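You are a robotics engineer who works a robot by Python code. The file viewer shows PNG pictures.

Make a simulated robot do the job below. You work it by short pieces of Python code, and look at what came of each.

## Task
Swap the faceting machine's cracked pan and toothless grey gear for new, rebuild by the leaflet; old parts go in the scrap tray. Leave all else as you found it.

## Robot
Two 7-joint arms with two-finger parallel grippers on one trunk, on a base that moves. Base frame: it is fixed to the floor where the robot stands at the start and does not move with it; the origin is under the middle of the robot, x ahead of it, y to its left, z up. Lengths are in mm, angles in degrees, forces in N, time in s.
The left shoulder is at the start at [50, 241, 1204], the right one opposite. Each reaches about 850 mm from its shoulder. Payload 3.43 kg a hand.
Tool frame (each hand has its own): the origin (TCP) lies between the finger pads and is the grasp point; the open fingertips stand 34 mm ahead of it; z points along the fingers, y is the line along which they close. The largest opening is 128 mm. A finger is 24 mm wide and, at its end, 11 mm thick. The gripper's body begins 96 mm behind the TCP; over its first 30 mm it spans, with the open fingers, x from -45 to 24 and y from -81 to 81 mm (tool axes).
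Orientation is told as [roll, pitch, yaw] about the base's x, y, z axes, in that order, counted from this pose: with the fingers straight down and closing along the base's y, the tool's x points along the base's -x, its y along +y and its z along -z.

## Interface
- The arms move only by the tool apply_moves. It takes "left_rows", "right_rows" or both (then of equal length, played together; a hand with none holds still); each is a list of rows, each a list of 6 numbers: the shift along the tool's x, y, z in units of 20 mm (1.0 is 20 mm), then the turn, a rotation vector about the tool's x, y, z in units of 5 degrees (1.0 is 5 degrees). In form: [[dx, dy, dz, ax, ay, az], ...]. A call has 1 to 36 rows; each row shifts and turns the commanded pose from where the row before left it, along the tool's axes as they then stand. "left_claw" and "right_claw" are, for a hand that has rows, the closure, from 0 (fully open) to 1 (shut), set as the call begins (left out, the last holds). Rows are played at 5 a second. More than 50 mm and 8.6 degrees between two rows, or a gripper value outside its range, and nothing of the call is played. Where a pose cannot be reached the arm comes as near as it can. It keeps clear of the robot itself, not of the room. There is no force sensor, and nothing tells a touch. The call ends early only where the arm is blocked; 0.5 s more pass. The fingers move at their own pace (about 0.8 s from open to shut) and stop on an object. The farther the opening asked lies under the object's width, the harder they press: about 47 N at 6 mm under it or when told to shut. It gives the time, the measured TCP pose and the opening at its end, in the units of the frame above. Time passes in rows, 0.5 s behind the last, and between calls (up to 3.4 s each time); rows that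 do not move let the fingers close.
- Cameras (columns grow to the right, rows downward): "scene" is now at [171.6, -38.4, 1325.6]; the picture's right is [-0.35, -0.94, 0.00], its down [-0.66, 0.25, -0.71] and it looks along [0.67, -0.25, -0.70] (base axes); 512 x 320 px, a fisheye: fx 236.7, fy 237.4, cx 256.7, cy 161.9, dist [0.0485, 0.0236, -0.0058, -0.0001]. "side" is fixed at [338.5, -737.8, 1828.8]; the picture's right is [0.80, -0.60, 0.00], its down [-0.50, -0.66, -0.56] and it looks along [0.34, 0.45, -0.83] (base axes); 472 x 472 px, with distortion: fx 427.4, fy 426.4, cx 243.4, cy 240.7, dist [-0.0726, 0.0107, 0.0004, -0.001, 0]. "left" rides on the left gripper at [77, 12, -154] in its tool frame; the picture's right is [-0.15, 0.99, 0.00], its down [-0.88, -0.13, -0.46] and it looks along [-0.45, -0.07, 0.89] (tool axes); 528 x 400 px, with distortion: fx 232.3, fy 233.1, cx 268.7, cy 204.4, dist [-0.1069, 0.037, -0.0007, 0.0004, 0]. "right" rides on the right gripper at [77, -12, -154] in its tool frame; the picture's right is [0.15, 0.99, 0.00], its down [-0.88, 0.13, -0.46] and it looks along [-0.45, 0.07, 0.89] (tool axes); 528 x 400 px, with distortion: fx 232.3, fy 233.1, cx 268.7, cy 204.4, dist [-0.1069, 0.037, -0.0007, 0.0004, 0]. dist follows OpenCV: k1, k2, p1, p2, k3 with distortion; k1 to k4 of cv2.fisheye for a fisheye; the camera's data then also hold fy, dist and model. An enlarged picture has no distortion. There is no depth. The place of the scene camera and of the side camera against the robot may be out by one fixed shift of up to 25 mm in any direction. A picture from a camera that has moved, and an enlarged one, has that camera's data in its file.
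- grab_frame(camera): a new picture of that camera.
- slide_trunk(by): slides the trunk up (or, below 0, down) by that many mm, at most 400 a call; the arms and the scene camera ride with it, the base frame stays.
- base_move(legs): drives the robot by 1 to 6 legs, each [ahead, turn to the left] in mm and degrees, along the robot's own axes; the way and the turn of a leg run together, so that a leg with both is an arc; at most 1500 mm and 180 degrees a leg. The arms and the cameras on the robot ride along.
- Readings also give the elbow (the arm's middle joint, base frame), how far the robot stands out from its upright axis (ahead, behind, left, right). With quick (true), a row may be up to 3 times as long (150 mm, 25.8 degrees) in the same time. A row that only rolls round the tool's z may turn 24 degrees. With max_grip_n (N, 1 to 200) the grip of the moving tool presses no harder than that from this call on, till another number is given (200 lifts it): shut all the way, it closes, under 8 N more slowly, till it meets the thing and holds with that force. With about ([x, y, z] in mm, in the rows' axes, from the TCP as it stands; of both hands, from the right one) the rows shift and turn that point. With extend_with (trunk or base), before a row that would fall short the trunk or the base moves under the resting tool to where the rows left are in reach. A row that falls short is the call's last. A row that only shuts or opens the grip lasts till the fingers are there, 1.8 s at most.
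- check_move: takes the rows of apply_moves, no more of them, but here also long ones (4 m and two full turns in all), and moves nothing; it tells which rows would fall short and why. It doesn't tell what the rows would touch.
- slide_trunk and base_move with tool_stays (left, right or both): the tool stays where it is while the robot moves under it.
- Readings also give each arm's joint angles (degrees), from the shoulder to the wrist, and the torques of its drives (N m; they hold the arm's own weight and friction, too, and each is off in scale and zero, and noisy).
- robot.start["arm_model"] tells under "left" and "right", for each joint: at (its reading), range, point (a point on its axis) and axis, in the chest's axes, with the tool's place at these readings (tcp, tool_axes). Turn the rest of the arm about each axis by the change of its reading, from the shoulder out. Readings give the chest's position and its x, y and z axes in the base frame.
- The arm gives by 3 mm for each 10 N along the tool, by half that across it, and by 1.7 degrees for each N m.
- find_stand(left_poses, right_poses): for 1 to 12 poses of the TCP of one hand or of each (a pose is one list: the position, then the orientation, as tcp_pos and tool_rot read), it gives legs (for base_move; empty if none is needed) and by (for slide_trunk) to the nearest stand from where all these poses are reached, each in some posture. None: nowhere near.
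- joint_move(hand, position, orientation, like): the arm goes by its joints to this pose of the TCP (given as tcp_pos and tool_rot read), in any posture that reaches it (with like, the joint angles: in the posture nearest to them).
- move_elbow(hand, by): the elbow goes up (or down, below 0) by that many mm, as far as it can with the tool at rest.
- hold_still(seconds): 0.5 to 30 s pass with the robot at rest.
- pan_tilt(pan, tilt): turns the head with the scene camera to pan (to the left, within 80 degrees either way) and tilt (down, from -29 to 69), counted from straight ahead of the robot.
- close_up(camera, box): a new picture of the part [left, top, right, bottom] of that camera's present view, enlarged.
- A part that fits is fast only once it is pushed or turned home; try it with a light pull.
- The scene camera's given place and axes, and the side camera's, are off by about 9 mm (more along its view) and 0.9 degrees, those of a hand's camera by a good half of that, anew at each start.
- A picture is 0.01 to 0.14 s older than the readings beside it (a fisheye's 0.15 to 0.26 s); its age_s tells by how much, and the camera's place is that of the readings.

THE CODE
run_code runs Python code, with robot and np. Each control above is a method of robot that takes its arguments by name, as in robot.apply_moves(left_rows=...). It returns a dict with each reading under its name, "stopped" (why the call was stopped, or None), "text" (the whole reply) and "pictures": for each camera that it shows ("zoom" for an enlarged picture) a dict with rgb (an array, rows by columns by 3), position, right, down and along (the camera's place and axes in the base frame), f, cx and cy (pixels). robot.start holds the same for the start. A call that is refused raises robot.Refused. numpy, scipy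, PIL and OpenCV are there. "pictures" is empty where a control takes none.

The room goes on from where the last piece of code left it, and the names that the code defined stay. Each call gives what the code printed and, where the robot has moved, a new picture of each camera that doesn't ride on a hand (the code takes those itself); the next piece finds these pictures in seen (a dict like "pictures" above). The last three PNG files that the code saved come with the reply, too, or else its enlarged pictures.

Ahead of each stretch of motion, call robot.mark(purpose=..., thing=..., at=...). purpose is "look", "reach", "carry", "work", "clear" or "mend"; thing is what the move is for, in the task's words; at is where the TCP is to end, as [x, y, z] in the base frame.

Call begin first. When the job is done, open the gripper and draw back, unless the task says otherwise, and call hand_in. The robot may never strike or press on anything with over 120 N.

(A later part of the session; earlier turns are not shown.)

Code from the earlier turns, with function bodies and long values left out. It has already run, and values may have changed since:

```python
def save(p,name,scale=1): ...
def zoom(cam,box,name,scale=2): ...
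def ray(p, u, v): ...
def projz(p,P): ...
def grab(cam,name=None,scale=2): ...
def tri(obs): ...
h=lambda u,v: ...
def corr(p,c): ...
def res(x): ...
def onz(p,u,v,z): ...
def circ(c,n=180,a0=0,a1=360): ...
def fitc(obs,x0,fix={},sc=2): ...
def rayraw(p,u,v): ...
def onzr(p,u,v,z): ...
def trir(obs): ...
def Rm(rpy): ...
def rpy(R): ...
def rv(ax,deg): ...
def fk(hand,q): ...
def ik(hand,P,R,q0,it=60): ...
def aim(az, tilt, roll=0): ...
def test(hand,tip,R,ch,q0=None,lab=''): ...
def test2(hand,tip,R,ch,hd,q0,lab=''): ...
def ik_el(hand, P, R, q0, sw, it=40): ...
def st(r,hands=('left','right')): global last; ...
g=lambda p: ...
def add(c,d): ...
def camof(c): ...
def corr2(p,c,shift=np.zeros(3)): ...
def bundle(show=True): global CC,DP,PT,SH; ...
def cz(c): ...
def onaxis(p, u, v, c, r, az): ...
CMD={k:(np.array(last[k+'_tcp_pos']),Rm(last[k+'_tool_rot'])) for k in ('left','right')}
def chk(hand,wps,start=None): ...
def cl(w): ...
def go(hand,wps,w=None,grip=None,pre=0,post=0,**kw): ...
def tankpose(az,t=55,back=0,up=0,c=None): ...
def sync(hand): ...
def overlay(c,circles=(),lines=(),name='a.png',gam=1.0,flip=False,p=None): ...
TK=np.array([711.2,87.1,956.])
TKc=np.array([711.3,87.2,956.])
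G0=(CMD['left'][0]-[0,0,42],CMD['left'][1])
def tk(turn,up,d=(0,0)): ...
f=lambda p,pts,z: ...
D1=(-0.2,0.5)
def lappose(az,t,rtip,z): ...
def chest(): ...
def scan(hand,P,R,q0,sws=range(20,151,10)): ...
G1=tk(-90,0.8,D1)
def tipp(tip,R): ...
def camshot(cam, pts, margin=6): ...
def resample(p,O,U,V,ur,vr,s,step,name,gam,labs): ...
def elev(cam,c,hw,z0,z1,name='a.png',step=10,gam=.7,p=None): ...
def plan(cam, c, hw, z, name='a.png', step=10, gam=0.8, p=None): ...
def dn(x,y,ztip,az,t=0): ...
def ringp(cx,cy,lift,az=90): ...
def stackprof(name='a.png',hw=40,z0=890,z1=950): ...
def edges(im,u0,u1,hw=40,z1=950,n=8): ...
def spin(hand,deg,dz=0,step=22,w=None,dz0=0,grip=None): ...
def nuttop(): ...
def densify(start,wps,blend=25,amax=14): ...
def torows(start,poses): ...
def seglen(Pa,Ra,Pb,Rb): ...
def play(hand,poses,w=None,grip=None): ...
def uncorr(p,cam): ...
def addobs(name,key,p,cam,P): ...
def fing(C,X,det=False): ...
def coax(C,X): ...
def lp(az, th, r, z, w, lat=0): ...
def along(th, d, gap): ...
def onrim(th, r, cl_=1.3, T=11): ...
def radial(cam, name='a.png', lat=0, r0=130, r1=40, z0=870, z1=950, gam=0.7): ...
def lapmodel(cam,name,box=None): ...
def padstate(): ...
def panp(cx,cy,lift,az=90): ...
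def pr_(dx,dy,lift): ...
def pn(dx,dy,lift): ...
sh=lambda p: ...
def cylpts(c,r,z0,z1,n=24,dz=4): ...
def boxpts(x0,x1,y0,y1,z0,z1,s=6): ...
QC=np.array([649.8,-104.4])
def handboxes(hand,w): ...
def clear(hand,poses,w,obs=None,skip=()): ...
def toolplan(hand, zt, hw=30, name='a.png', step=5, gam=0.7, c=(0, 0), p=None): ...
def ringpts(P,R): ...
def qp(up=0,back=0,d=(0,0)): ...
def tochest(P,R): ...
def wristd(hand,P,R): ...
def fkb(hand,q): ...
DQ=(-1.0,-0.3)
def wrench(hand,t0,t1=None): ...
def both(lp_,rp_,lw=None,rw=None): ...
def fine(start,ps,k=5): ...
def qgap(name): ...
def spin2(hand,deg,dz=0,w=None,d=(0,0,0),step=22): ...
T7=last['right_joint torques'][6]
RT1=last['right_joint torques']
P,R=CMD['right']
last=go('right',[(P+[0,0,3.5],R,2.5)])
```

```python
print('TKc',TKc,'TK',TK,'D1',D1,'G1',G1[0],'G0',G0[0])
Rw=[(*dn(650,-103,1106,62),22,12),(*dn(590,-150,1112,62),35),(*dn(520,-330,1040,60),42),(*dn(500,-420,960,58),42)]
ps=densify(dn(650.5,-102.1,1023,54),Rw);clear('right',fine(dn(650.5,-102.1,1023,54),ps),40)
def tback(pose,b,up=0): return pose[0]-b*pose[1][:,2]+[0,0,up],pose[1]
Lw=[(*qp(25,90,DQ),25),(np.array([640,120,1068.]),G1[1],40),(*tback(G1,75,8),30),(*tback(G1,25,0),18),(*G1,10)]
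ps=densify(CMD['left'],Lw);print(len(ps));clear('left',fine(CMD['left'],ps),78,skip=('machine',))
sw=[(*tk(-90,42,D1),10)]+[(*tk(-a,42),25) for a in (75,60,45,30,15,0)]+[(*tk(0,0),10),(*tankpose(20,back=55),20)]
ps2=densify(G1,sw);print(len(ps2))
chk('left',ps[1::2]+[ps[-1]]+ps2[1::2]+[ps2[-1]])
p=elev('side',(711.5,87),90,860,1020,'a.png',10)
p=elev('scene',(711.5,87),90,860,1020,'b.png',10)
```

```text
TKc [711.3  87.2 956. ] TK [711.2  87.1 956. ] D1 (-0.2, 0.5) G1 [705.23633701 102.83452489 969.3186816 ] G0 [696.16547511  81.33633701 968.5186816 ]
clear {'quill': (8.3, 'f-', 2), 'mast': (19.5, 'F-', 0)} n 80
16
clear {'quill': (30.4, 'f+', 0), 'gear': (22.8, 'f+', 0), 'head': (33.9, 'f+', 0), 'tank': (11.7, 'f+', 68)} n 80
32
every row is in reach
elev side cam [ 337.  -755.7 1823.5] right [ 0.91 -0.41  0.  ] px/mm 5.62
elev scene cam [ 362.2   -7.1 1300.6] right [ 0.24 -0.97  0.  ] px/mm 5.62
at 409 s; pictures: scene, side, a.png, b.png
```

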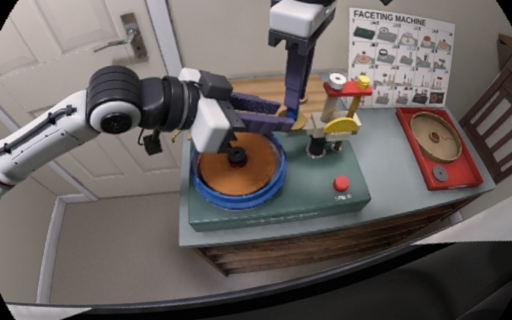

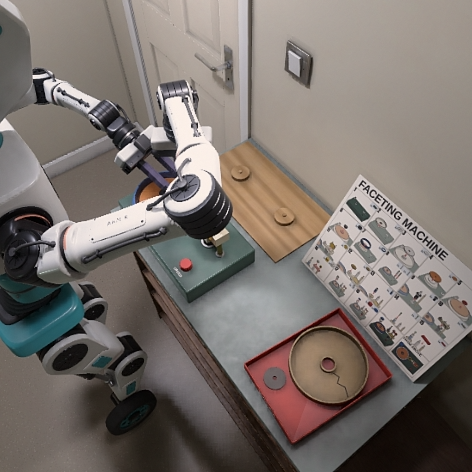

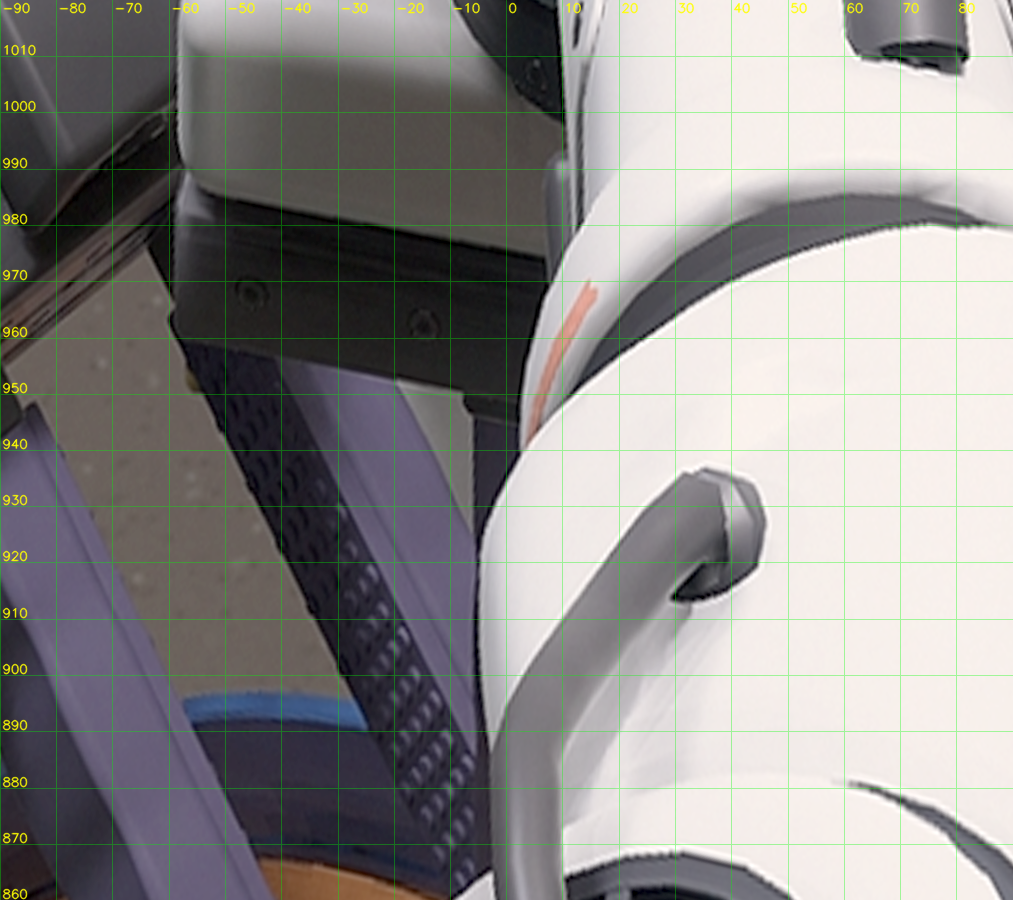

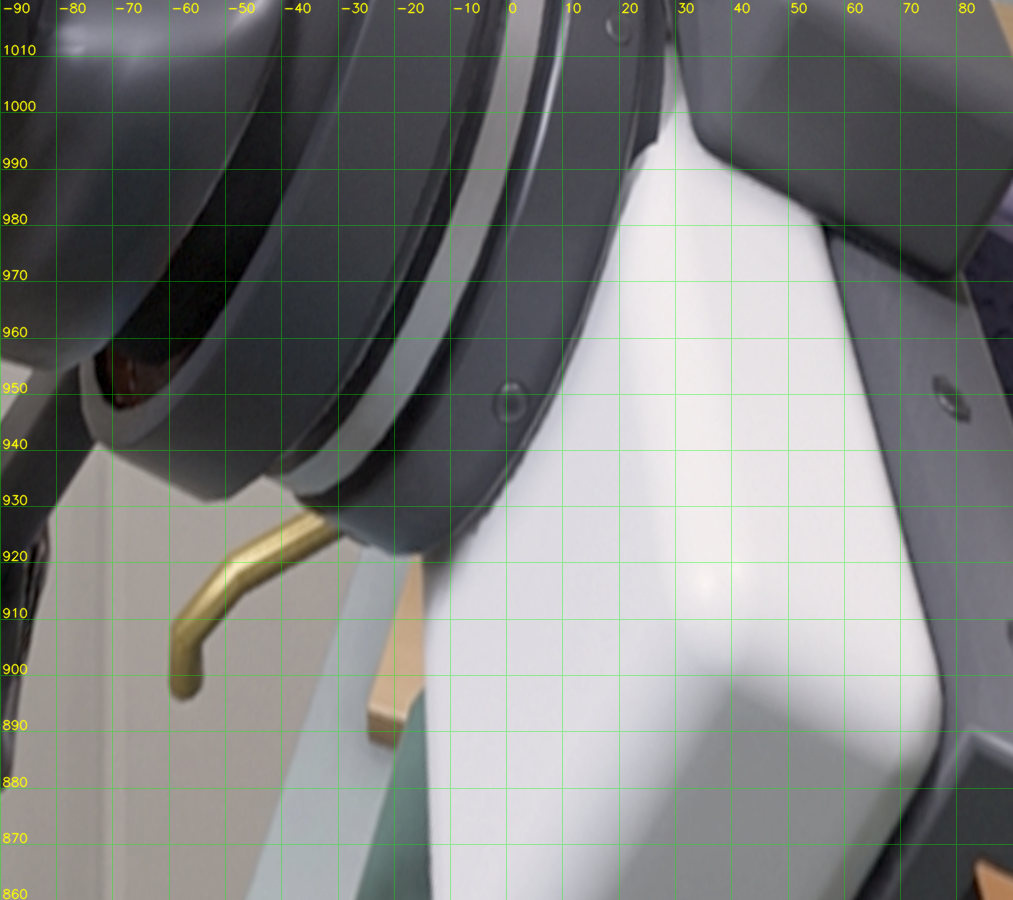

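```python
P,R=CMD['right']
robot.mark(purpose='work',thing='quill',at=(P+[0,0,-6]).tolist())
last=go('right',[(P+[0,0,-6],R,3.5)])
wrench('right',RT1)
p=qgap('c.png')
robot.mark(purpose='clear',thing='quill',at=dn(500,-420,960,58)[0].tolist())
last=go('right',[(P+[0,0,-3],R,4)],w=42,post=1)
rp_=densify(CMD['right'],Rw)
Lw=[(*qp(25,90,DQ),25),(np.array([640,120,1068.]),G1[1],40),(*tback(G1,75,8),30),(*tback(G1,38,0),18)]
lp_=[CMD['left']]*0+densify(CMD['left'],Lw)
robot.mark(purpose='reach',thing='water tank',at=G1[0].tolist())
last=both(lp_,rp_,78,None)
p=elev('left',(711.5,87),70,880,1010,'a.png',10)
p=elev('scene',QC,70,930,1110,'b.png',10)
```

```text
right [649.6, -103.3, 1061.1] [-0.3, 0.0, 54.3] w 16.2 q [118, 36, -108, 106, 111, -84, 15] el [527.1, -377.5, 1320.9]
t 409.2 base [214.7, 8.4, 4.4] chest [214.1, 8.7, 1206.4]
  cmd [ 650.5 -102.1 1057. ] err [-0.9 -1.2  4.1] [-0.18 -0.24  0.3 ] tq [10.61, -1.39, 5.11, -1.4, 0.01, 0.33, -0.02]
force on the thing [ 1.4  1.2 -2.7] | with moments [ 1.29 -0.69 -2.72  0.47 -0.    0.35]
elev left cam [ 589.7  100.  1029.1] right [-0.96 -0.29  0.  ] px/mm 17.19
right [649.0, -102.7, 1062.8] [-0.3, -0.1, 54.3] w 42.2 q [118, 36, -108, 106, 111, -84, 15] el [529.5, -378.0, 1324.0]
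t 409.9 base [214.7, 8.4, 4.4] chest [214.1, 9.0, 1206.2]
  cmd [ 650.5 -102.1 1060. ] err [-1.5 -0.6  2.8] [-0.09 -0.3   0.3 ] tq [11.91, -1.51, 5.45, -1.83, 0.0, -0.1, 0.02]
left [695.4, 132.7, 990.4] [0.2, -55.4, -69.9] w 77.9 q [63, 56, -71, 107, 106, -42, -39] el [397.4, 509.2, 1128.6]
right [501.5, -422.4, 995.0] [0.0, 0.0, 58.7] w 42.2 q [117, 110, -106, 130, 89, -103, -33] el [227.4, -533.7, 1162.9]
t 413.7 base [214.7, 8.4, 4.4] chest [213.4, 8.0, 1207.3]
  left cmd [694.4 132.  991.1] err [ 1.   0.7 -0.7] [-0.34 -0.15  0.  ] tq [11.09, 2.0, 6.53, 2.42, 0.37, 0.76, -0.01]
  right cmd [ 500. -420.  994.] err [ 1.5 -2.4  1. ] [0.  0.  0.7] tq [2.72, -5.63, 4.88, 0.99, -0.12, -0.05, 0.15]
elev left cam [ 650.1  288.9 1008.4] right [-0.96 -0.3   0.  ] px/mm 6.92
elev scene cam [ 361.7   -6.6 1302.7] right [-0.36 -0.93  0.  ] px/mm 5.0
at 414 s; pictures: scene, side, c.png, a.png, b.png
```

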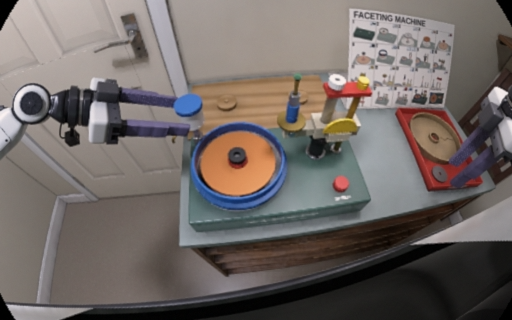

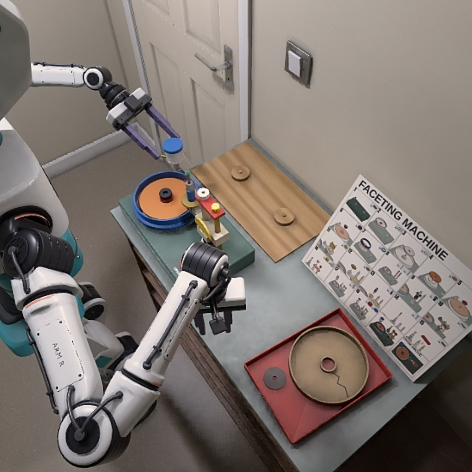

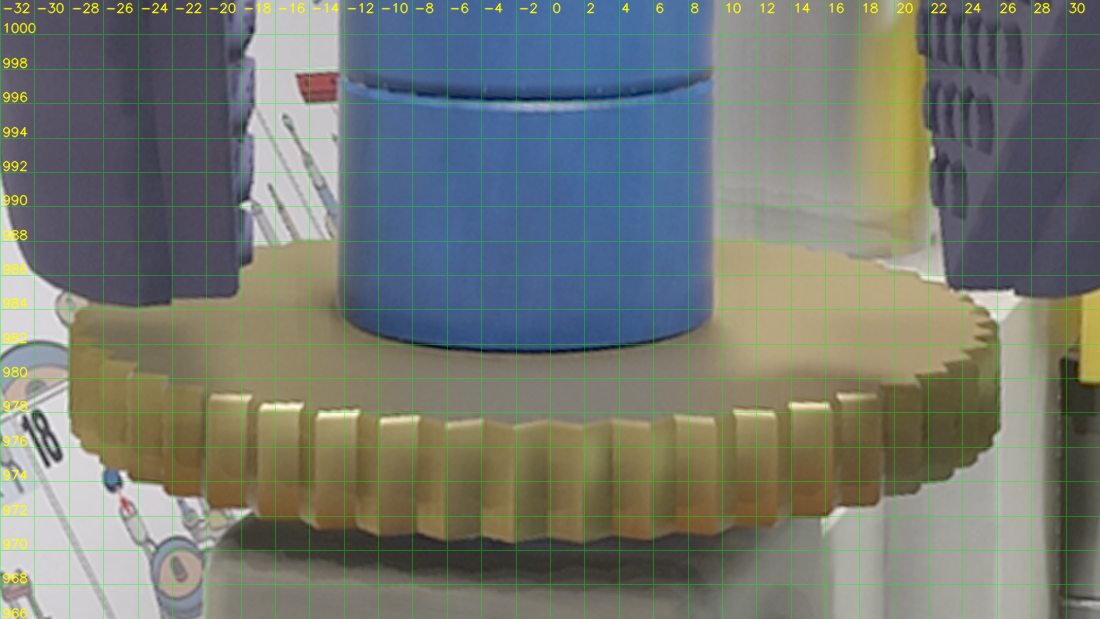

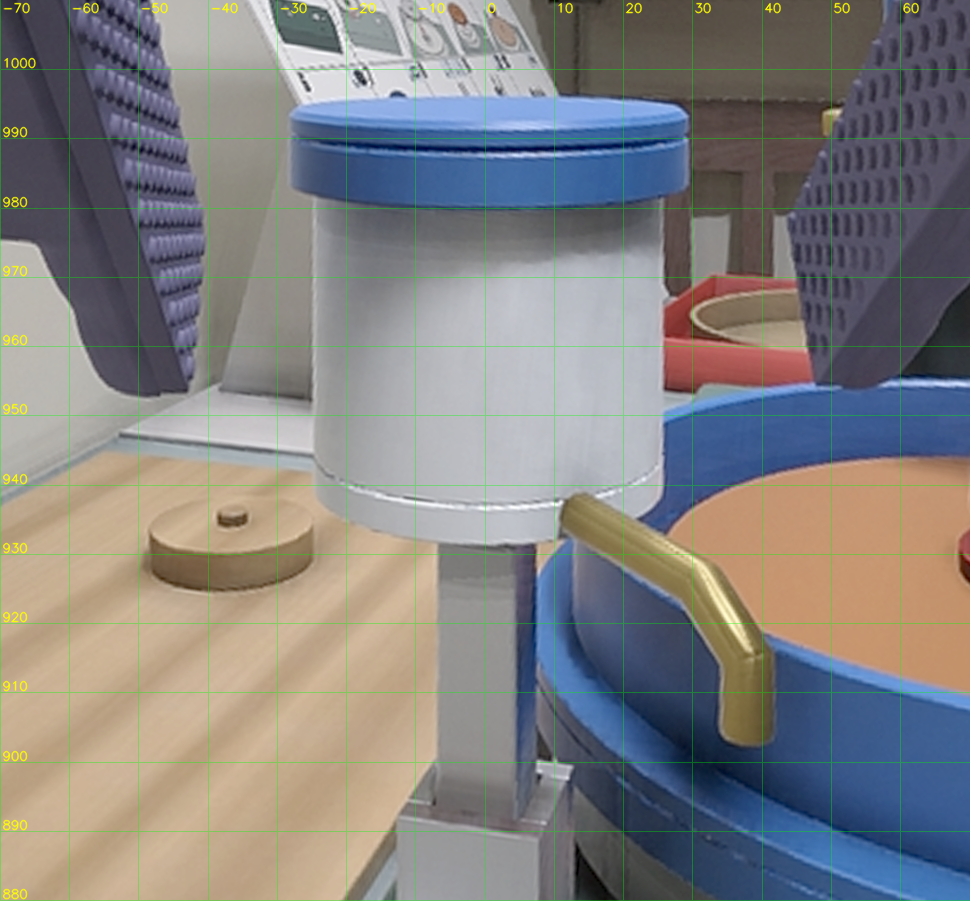

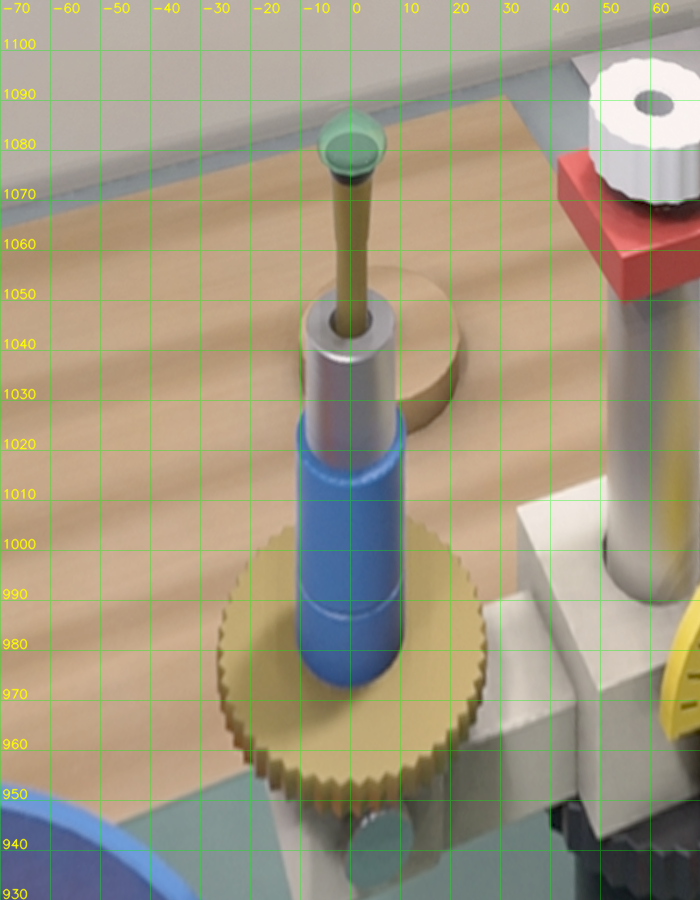

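```python
robot.mark(purpose='reach',thing='water tank',at=G1[0].tolist())
last=go('left',[(*G1,12)],w=66)
p=elev('left',(711.5,87),70,880,1010,'a.png',5)
p=elev('scene',(711.5,87),70,880,1010,'b.png',5)
p=elev('side',(711.5,87),70,880,1010,'c.png',5)
```

```text
left [705.9, 102.9, 968.8] [0.2, -55.4, -70.0] w 66.0 q [62, 50, -73, 104, 101, -40, -37] el [421.5, 491.2, 1113.9]
t 414.9 base [214.7, 8.4, 4.4] chest [213.4, 8.0, 1207.4]
  cmd [705.2 102.8 969.3] err [ 0.7  0.1 -0.5] [-0.34 -0.14 -0.1 ] tq [11.68, 1.5, 6.34, 2.52, 0.23, 0.91, 0.02]
elev left cam [660.1 259.8 986.5] right [-0.96 -0.29  0.  ] px/mm 6.92
elev scene cam [ 361.7   -6.6 1302.8] right [ 0.24 -0.97  0.  ] px/mm 6.92
elev side cam [ 337.  -755.7 1823.5] right [ 0.91 -0.41  0.  ] px/mm 6.92
at 415 s; pictures: scene, side, a.png, b.png, c.png
```

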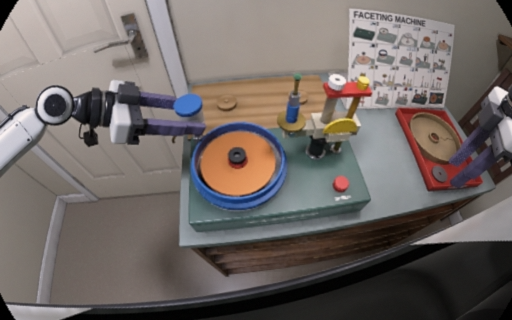

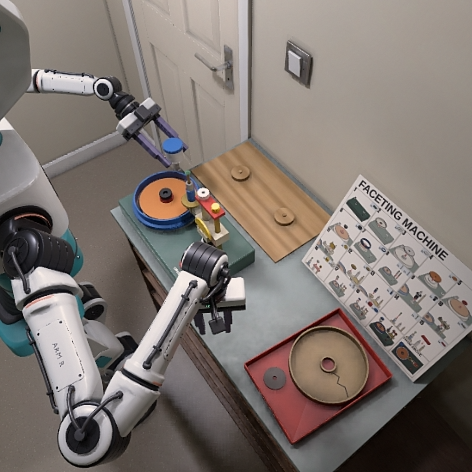

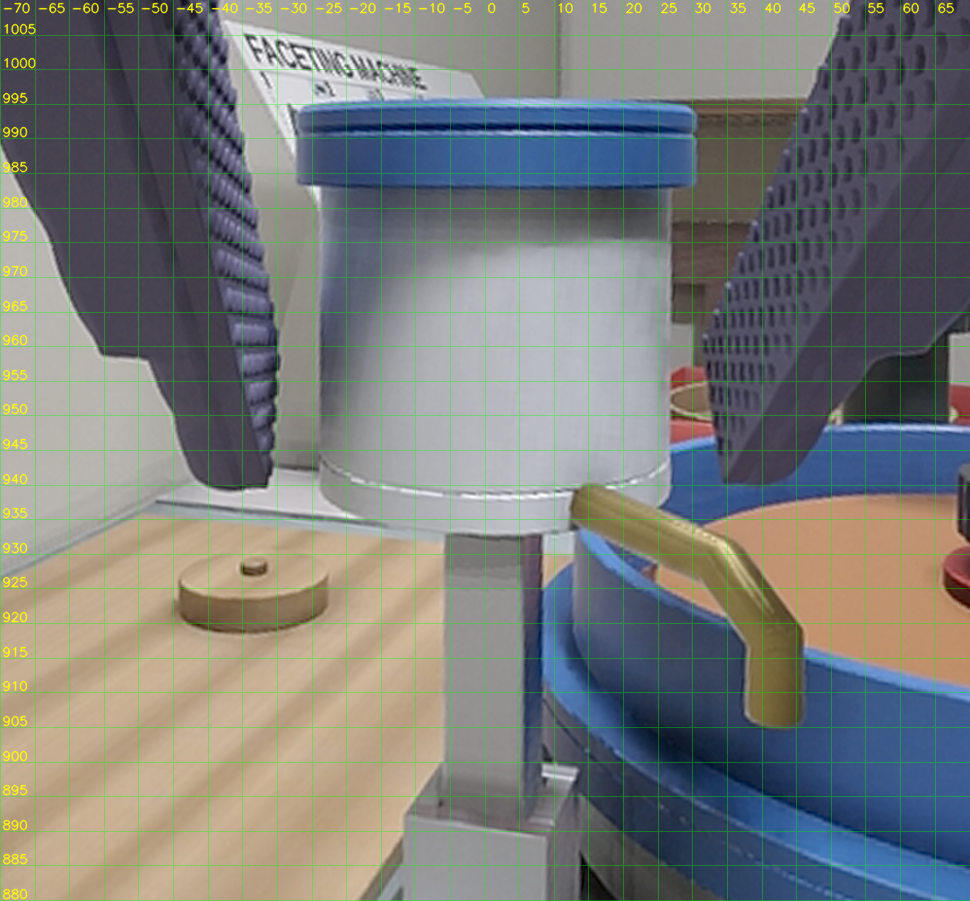

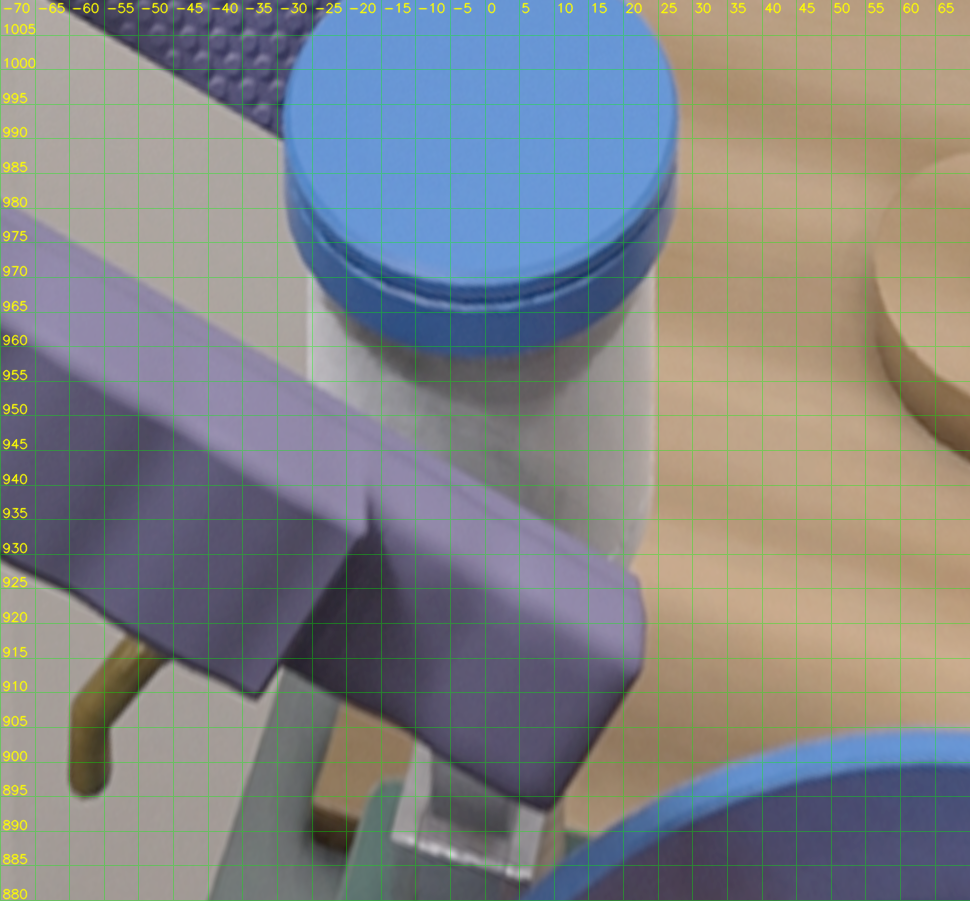

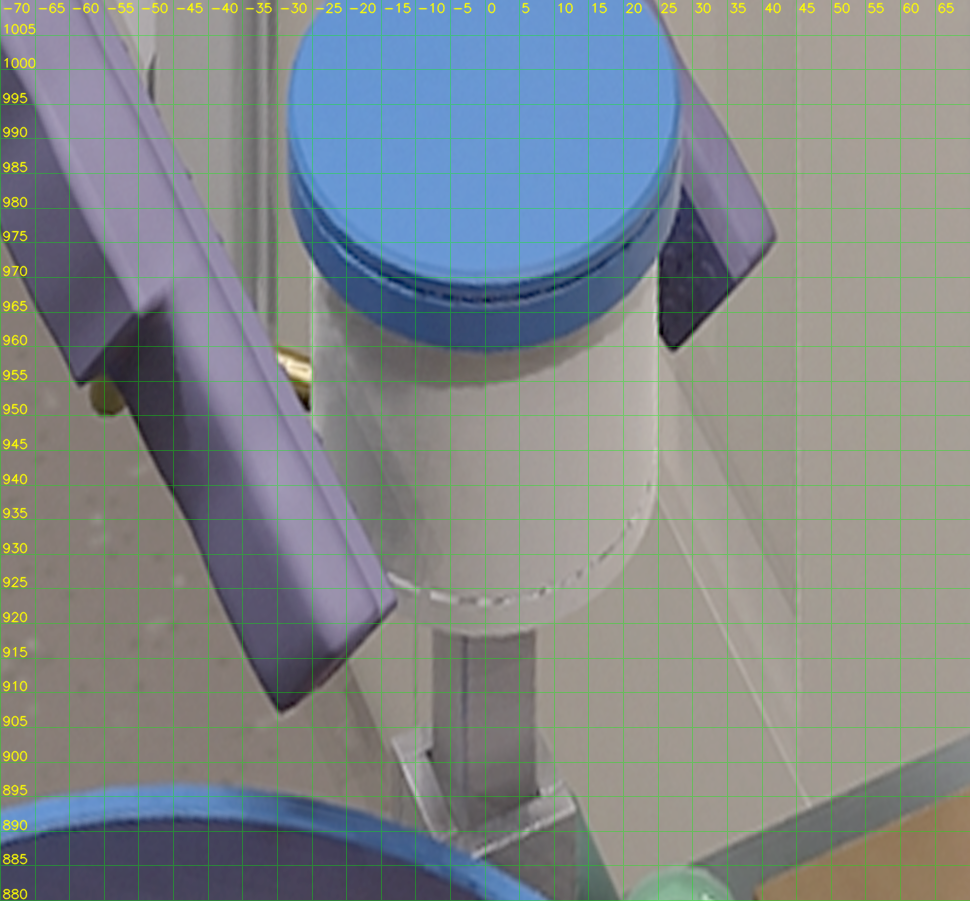

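```python
robot.mark(purpose='reach',thing='water tank',at=G1[0].tolist())
last=go('left',[],w=0,post=3)
LT1=last['left_joint torques']
robot.mark(purpose='carry',thing='water tank',at=tk(0,0)[0].tolist())
last=go('left',[(*tk(-90,38,D1),7)])
F=wrench('left',LT1)
p=elev('left',(711.5,87),50,880,960,'a.png',5)
print(np.array(last['left_tcp_pos'])-CMD['left'][0])
```

```text
left [706.1, 102.9, 968.9] [0.2, -55.4, -70.0] w 49.0 q [62, 50, -73, 104, 101, -40, -37] el [421.5, 491.2, 1113.9]
t 416.1 base [214.7, 8.4, 4.4] chest [213.4, 8.0, 1207.3]
  cmd [705.2 102.8 969.3] err [ 0.9  0.1 -0.4] [-0.34 -0.14 -0.1 ] tq [11.46, 1.98, 6.42, 2.86, 0.33, 0.83, -0.01]
left [704.8, 102.5, 1006.4] [0.2, -55.3, -70.0] w 49.0 q [66, 50, -71, 106, 102, -44, -33] el [420.3, 492.4, 1127.4]
t 417.7 base [214.7, 8.4, 4.4] chest [213.5, 8.0, 1207.3]
  cmd [ 705.2  102.8 1006.5] err [-0.4 -0.3 -0.1] [-0.24 -0.11 -0.1 ] tq [12.0, 1.22, 7.02, 2.2, 0.42, 0.98, -0.07]
force on the thing [ 0.7 -0.6  0.5] | with moments [ 5.18 -1.01  0.6   0.02  0.66 -0.98]
elev left cam [ 660.6  259.1 1023.9] right [-0.96 -0.29  0.  ] px/mm 11.0
[-0.43633701 -0.33452489 -0.1186816 ]
at 418 s; pictures: scene, side, a.png
```

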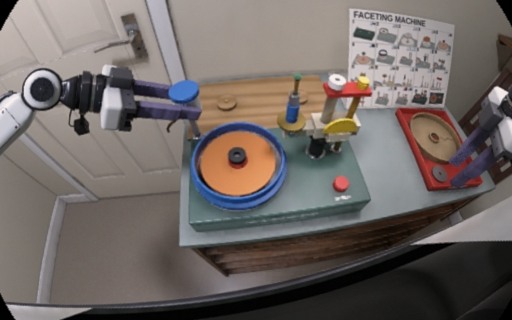

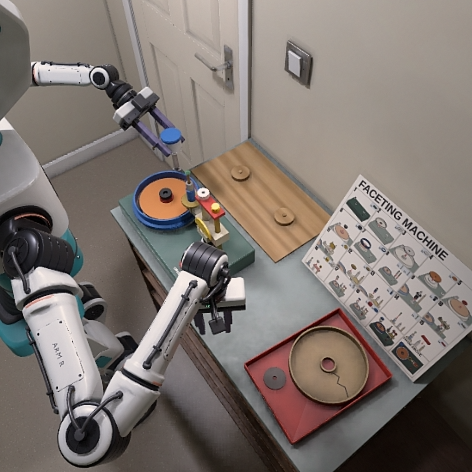

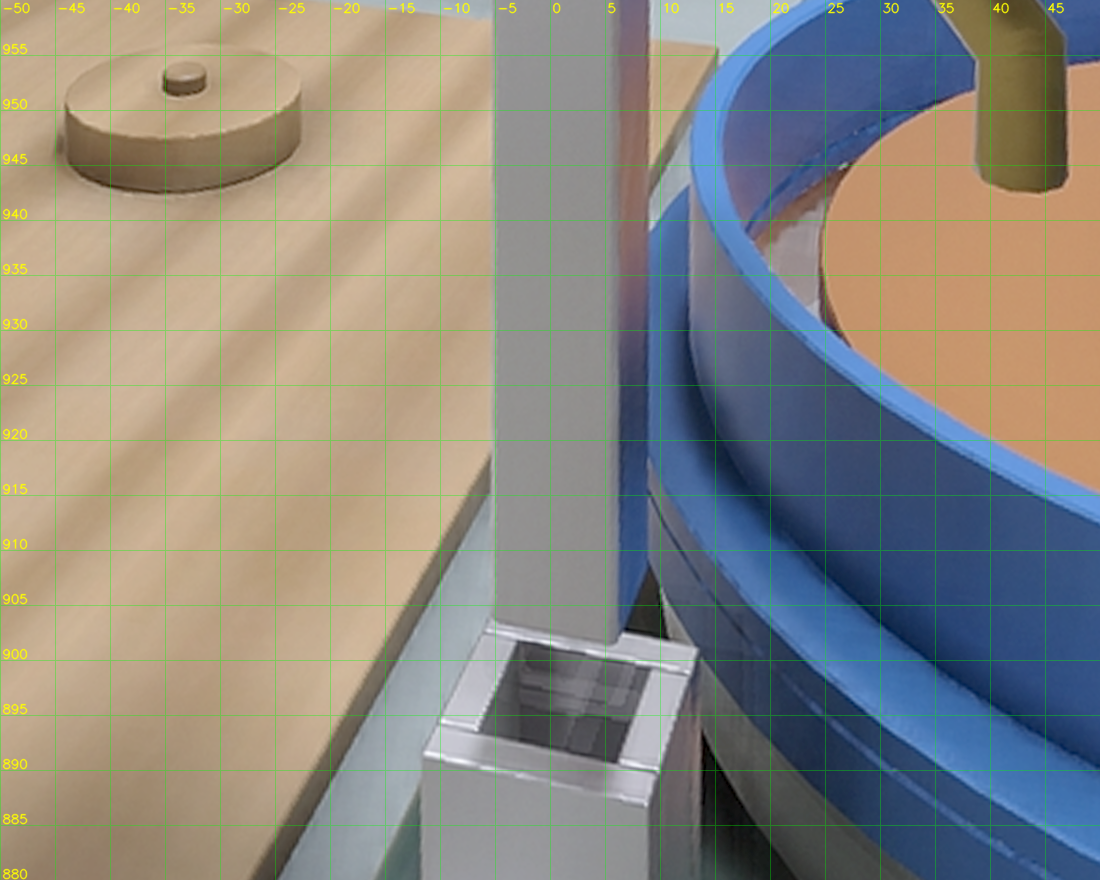

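```python
sw=[(*tk(-a,u,np.array(D1)*a/90),30,0) for a,u in ((75,39),(60,40),(45,40),(30,39),(15,37),(0,33))]+[(*tk(0,30.5),4)]
ps=densify(CMD['left'],sw);chk('left',ps)
robot.mark(purpose='carry',thing='water tank',at=tk(0,0)[0].tolist())
last=go('left',sw)
p=elev('left',(711.5,87),30,880,925,'a.png',2)
p=elev('scene',(711.5,87),30,875,925,'b.png',2)
p=elev('side',(711.5,87),30,875,925,'c.png',2)
```

```text
every row is in reach
left [695.9, 82.3, 998.1] [0.5, -55.0, 19.7] w 49.0 q [76, 11, -91, 114, 23, -114, 105] el [543.3, 316.3, 1126.7]
t 422.0 base [214.7, 8.4, 4.4] chest [213.8, 9.9, 1206.3]
  cmd [696.2  81.3 999. ] err [-0.3  1.  -0.9] [ 0.17  0.1  -0.15] tq [11.66, -0.63, 6.03, 1.92, -0.86, -0.1, -0.07]
elev left cam [ 541.    36.9 1017. ] right [ 0.29 -0.96  0.  ] px/mm 18.33
elev scene cam [ 361.7   -6.6 1299.8] right [ 0.24 -0.97  0.  ] px/mm 18.0
elev side cam [ 337.  -755.7 1823.5] right [ 0.91 -0.41  0.  ] px/mm 18.0
at 422 s; pictures: scene, side, a.png, b.png, c.png
```

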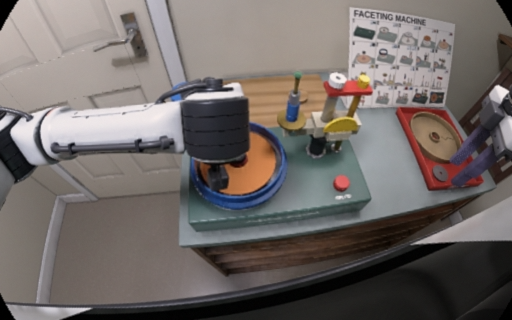

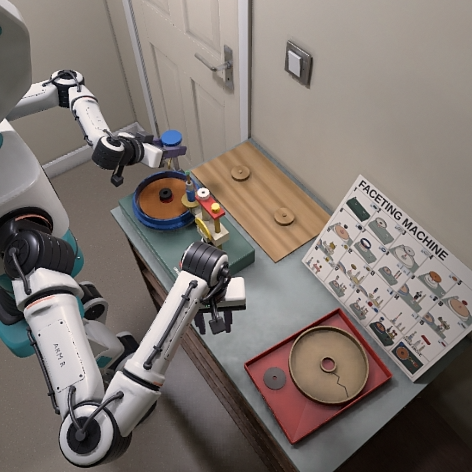

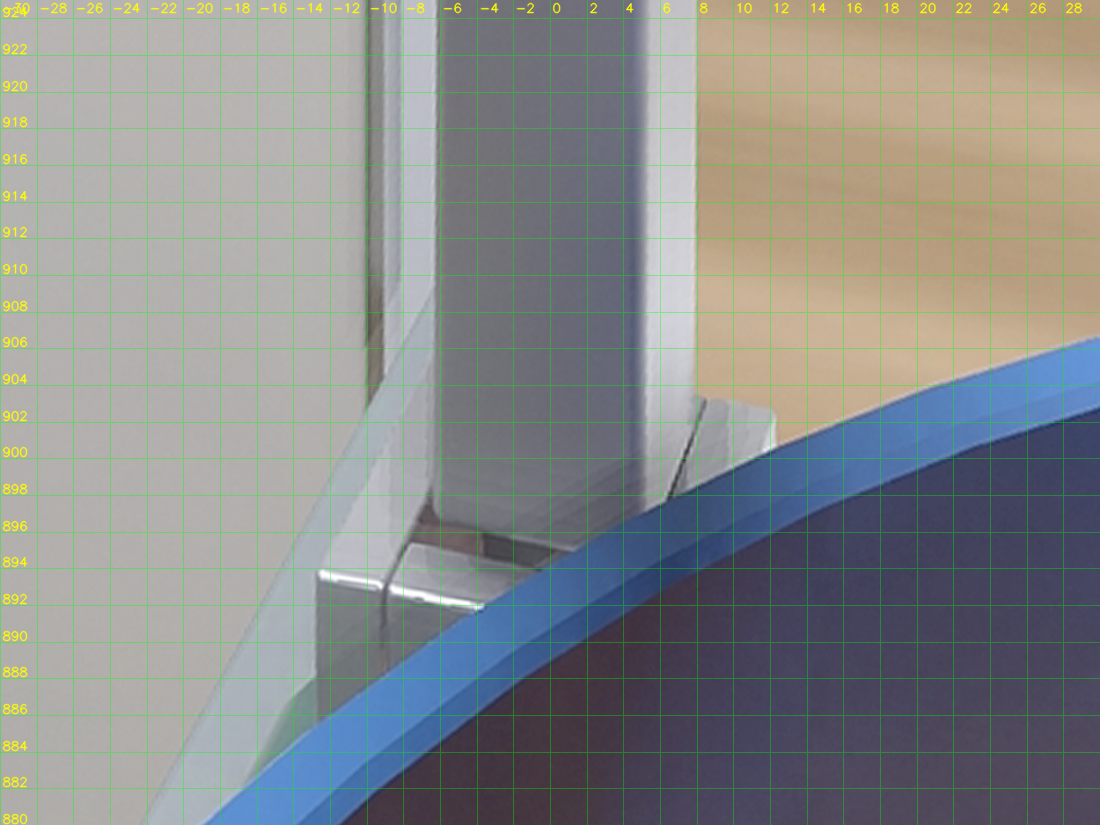

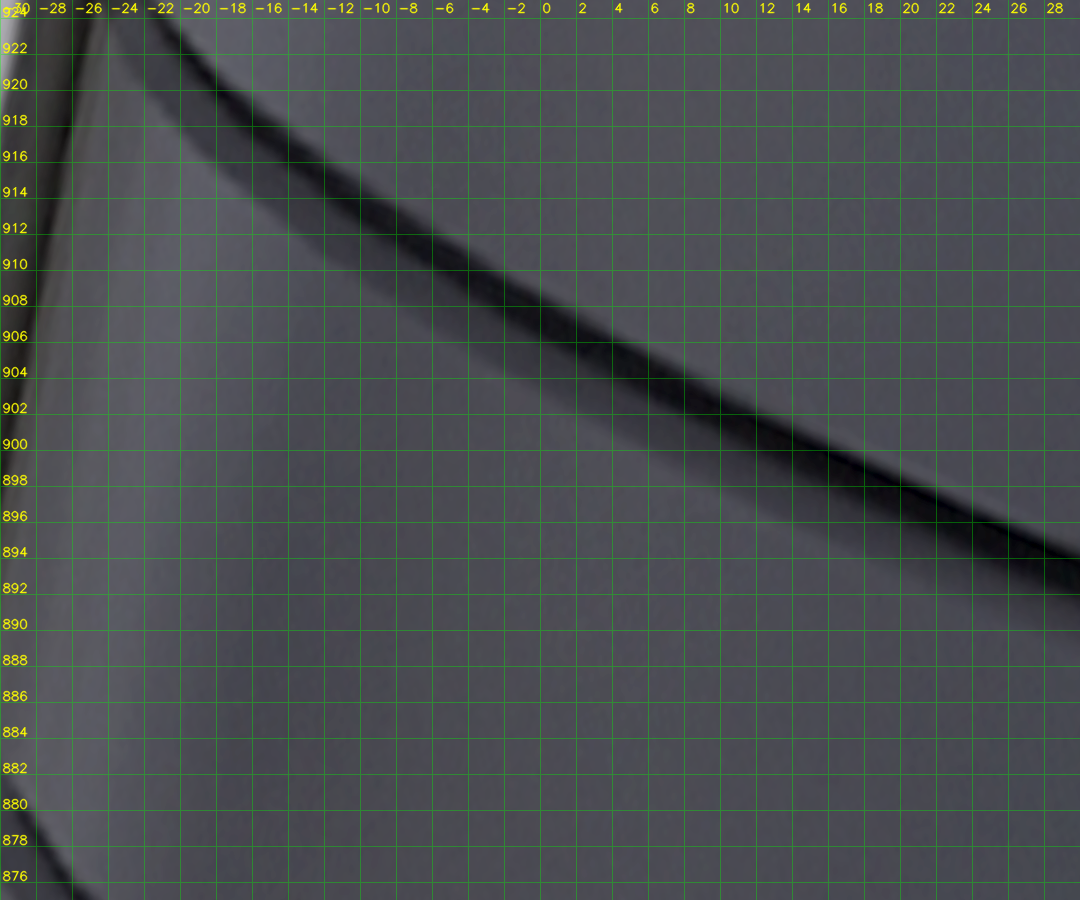

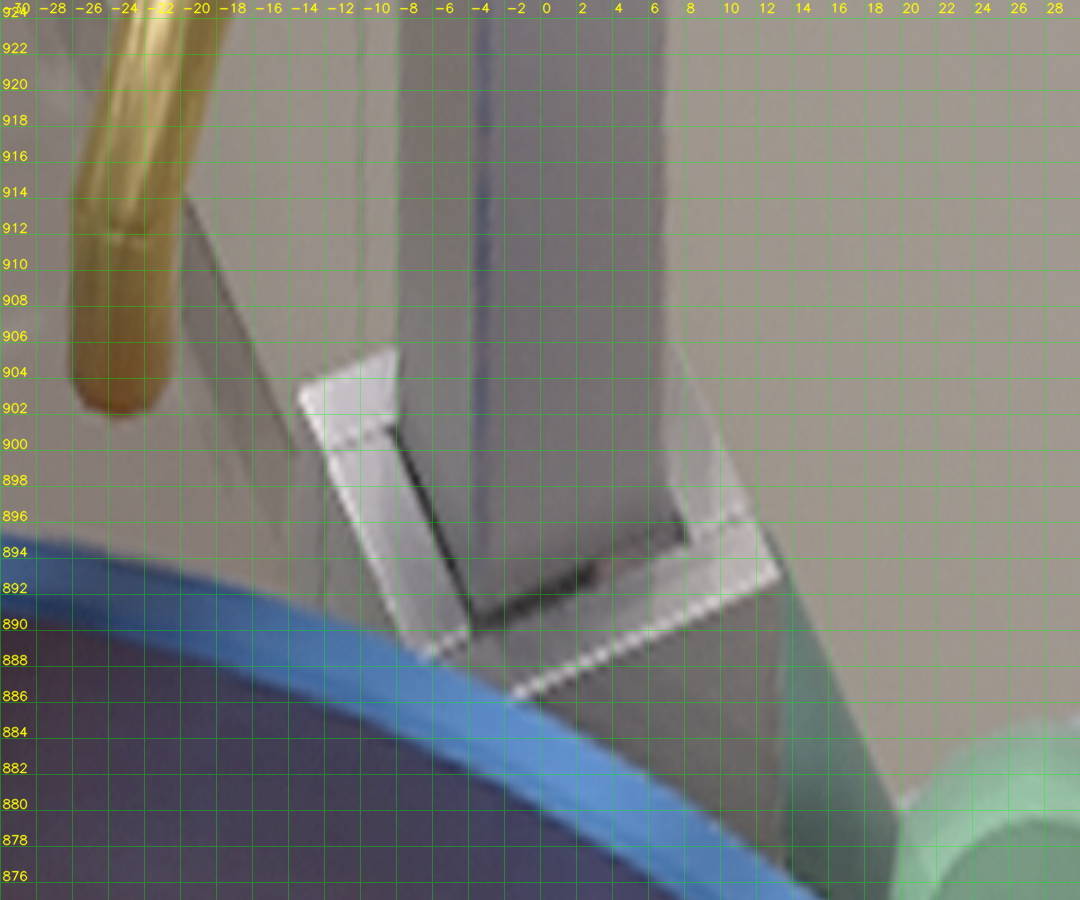

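```python
D0=(0.8,0.9)
LT1=last['left_joint torques']
robot.mark(purpose='carry',thing='water tank',at=tk(0,0,D0)[0].tolist())
last=go('left',[(*tk(0,30,D0),2,0),(*tk(0,21,D0),3)])
F=wrench('left',LT1)
p=elev('side',(711.5,87),30,875,925,'a.png',2)
if F[2]>-5 and last['left_tcp_pos'][2]-CMD['left'][0][2]<3:
    last=go('left',[(*tk(0,-1,D0),5)])
    F=wrench('left',LT1)
    p=elev('side',(711.5,87),70,880,1010,'b.png',5)
    p=elev('left',(711.5,87),70,880,1010,'c.png',5)
```

```text
left [697.9, 83.1, 990.7] [0.6, -55.1, 19.6] w 49.0 q [75, 11, -92, 113, 22, -114, 106] el [537.7, 318.1, 1124.0]
t 423.0 base [214.7, 8.4, 4.4] chest [213.8, 9.9, 1206.4]
  cmd [697.   82.2 989.5] err [0.9 0.9 1.2] [ 0.26  0.02 -0.17] tq [11.69, -1.26, 5.86, 2.05, -0.91, -0.11, -0.01]
force on the thing [-0.7 -0.3  0.5] | with moments [-0.77 -1.76 -0.32  0.23 -0.22  0.3 ]
elev side cam [ 337.  -755.7 1823.5] right [ 0.91 -0.41  0.  ] px/mm 18.0
left [696.3, 82.5, 969.9] [0.2, -55.4, 20.1] w 49.0 q [73, 11, -94, 112, 20, -112, 107] el [532.3, 314.9, 1110.5]
t 424.2 base [214.7, 8.4, 4.4] chest [213.3, 9.9, 1206.5]
  cmd [697.   82.2 967.5] err [-0.7  0.3  2.4] [ 0.15 -0.34  0.  ] tq [9.59, -1.0, 4.38, 2.43, -0.15, 0.0, 0.01]
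force on the thing [-2.3 -0.2 -3. ] | with moments [-3.43 -0.09 -4.54  0.06 -0.55 -0.06]
elev side cam [ 337.  -755.7 1823.5] right [ 0.91 -0.41  0.  ] px/mm 6.92
elev left cam [538.4  38.2 987.8] right [ 0.28 -0.96  0.  ] px/mm 6.92
at 424 s; pictures: scene, side, a.png, b.png, c.png
```

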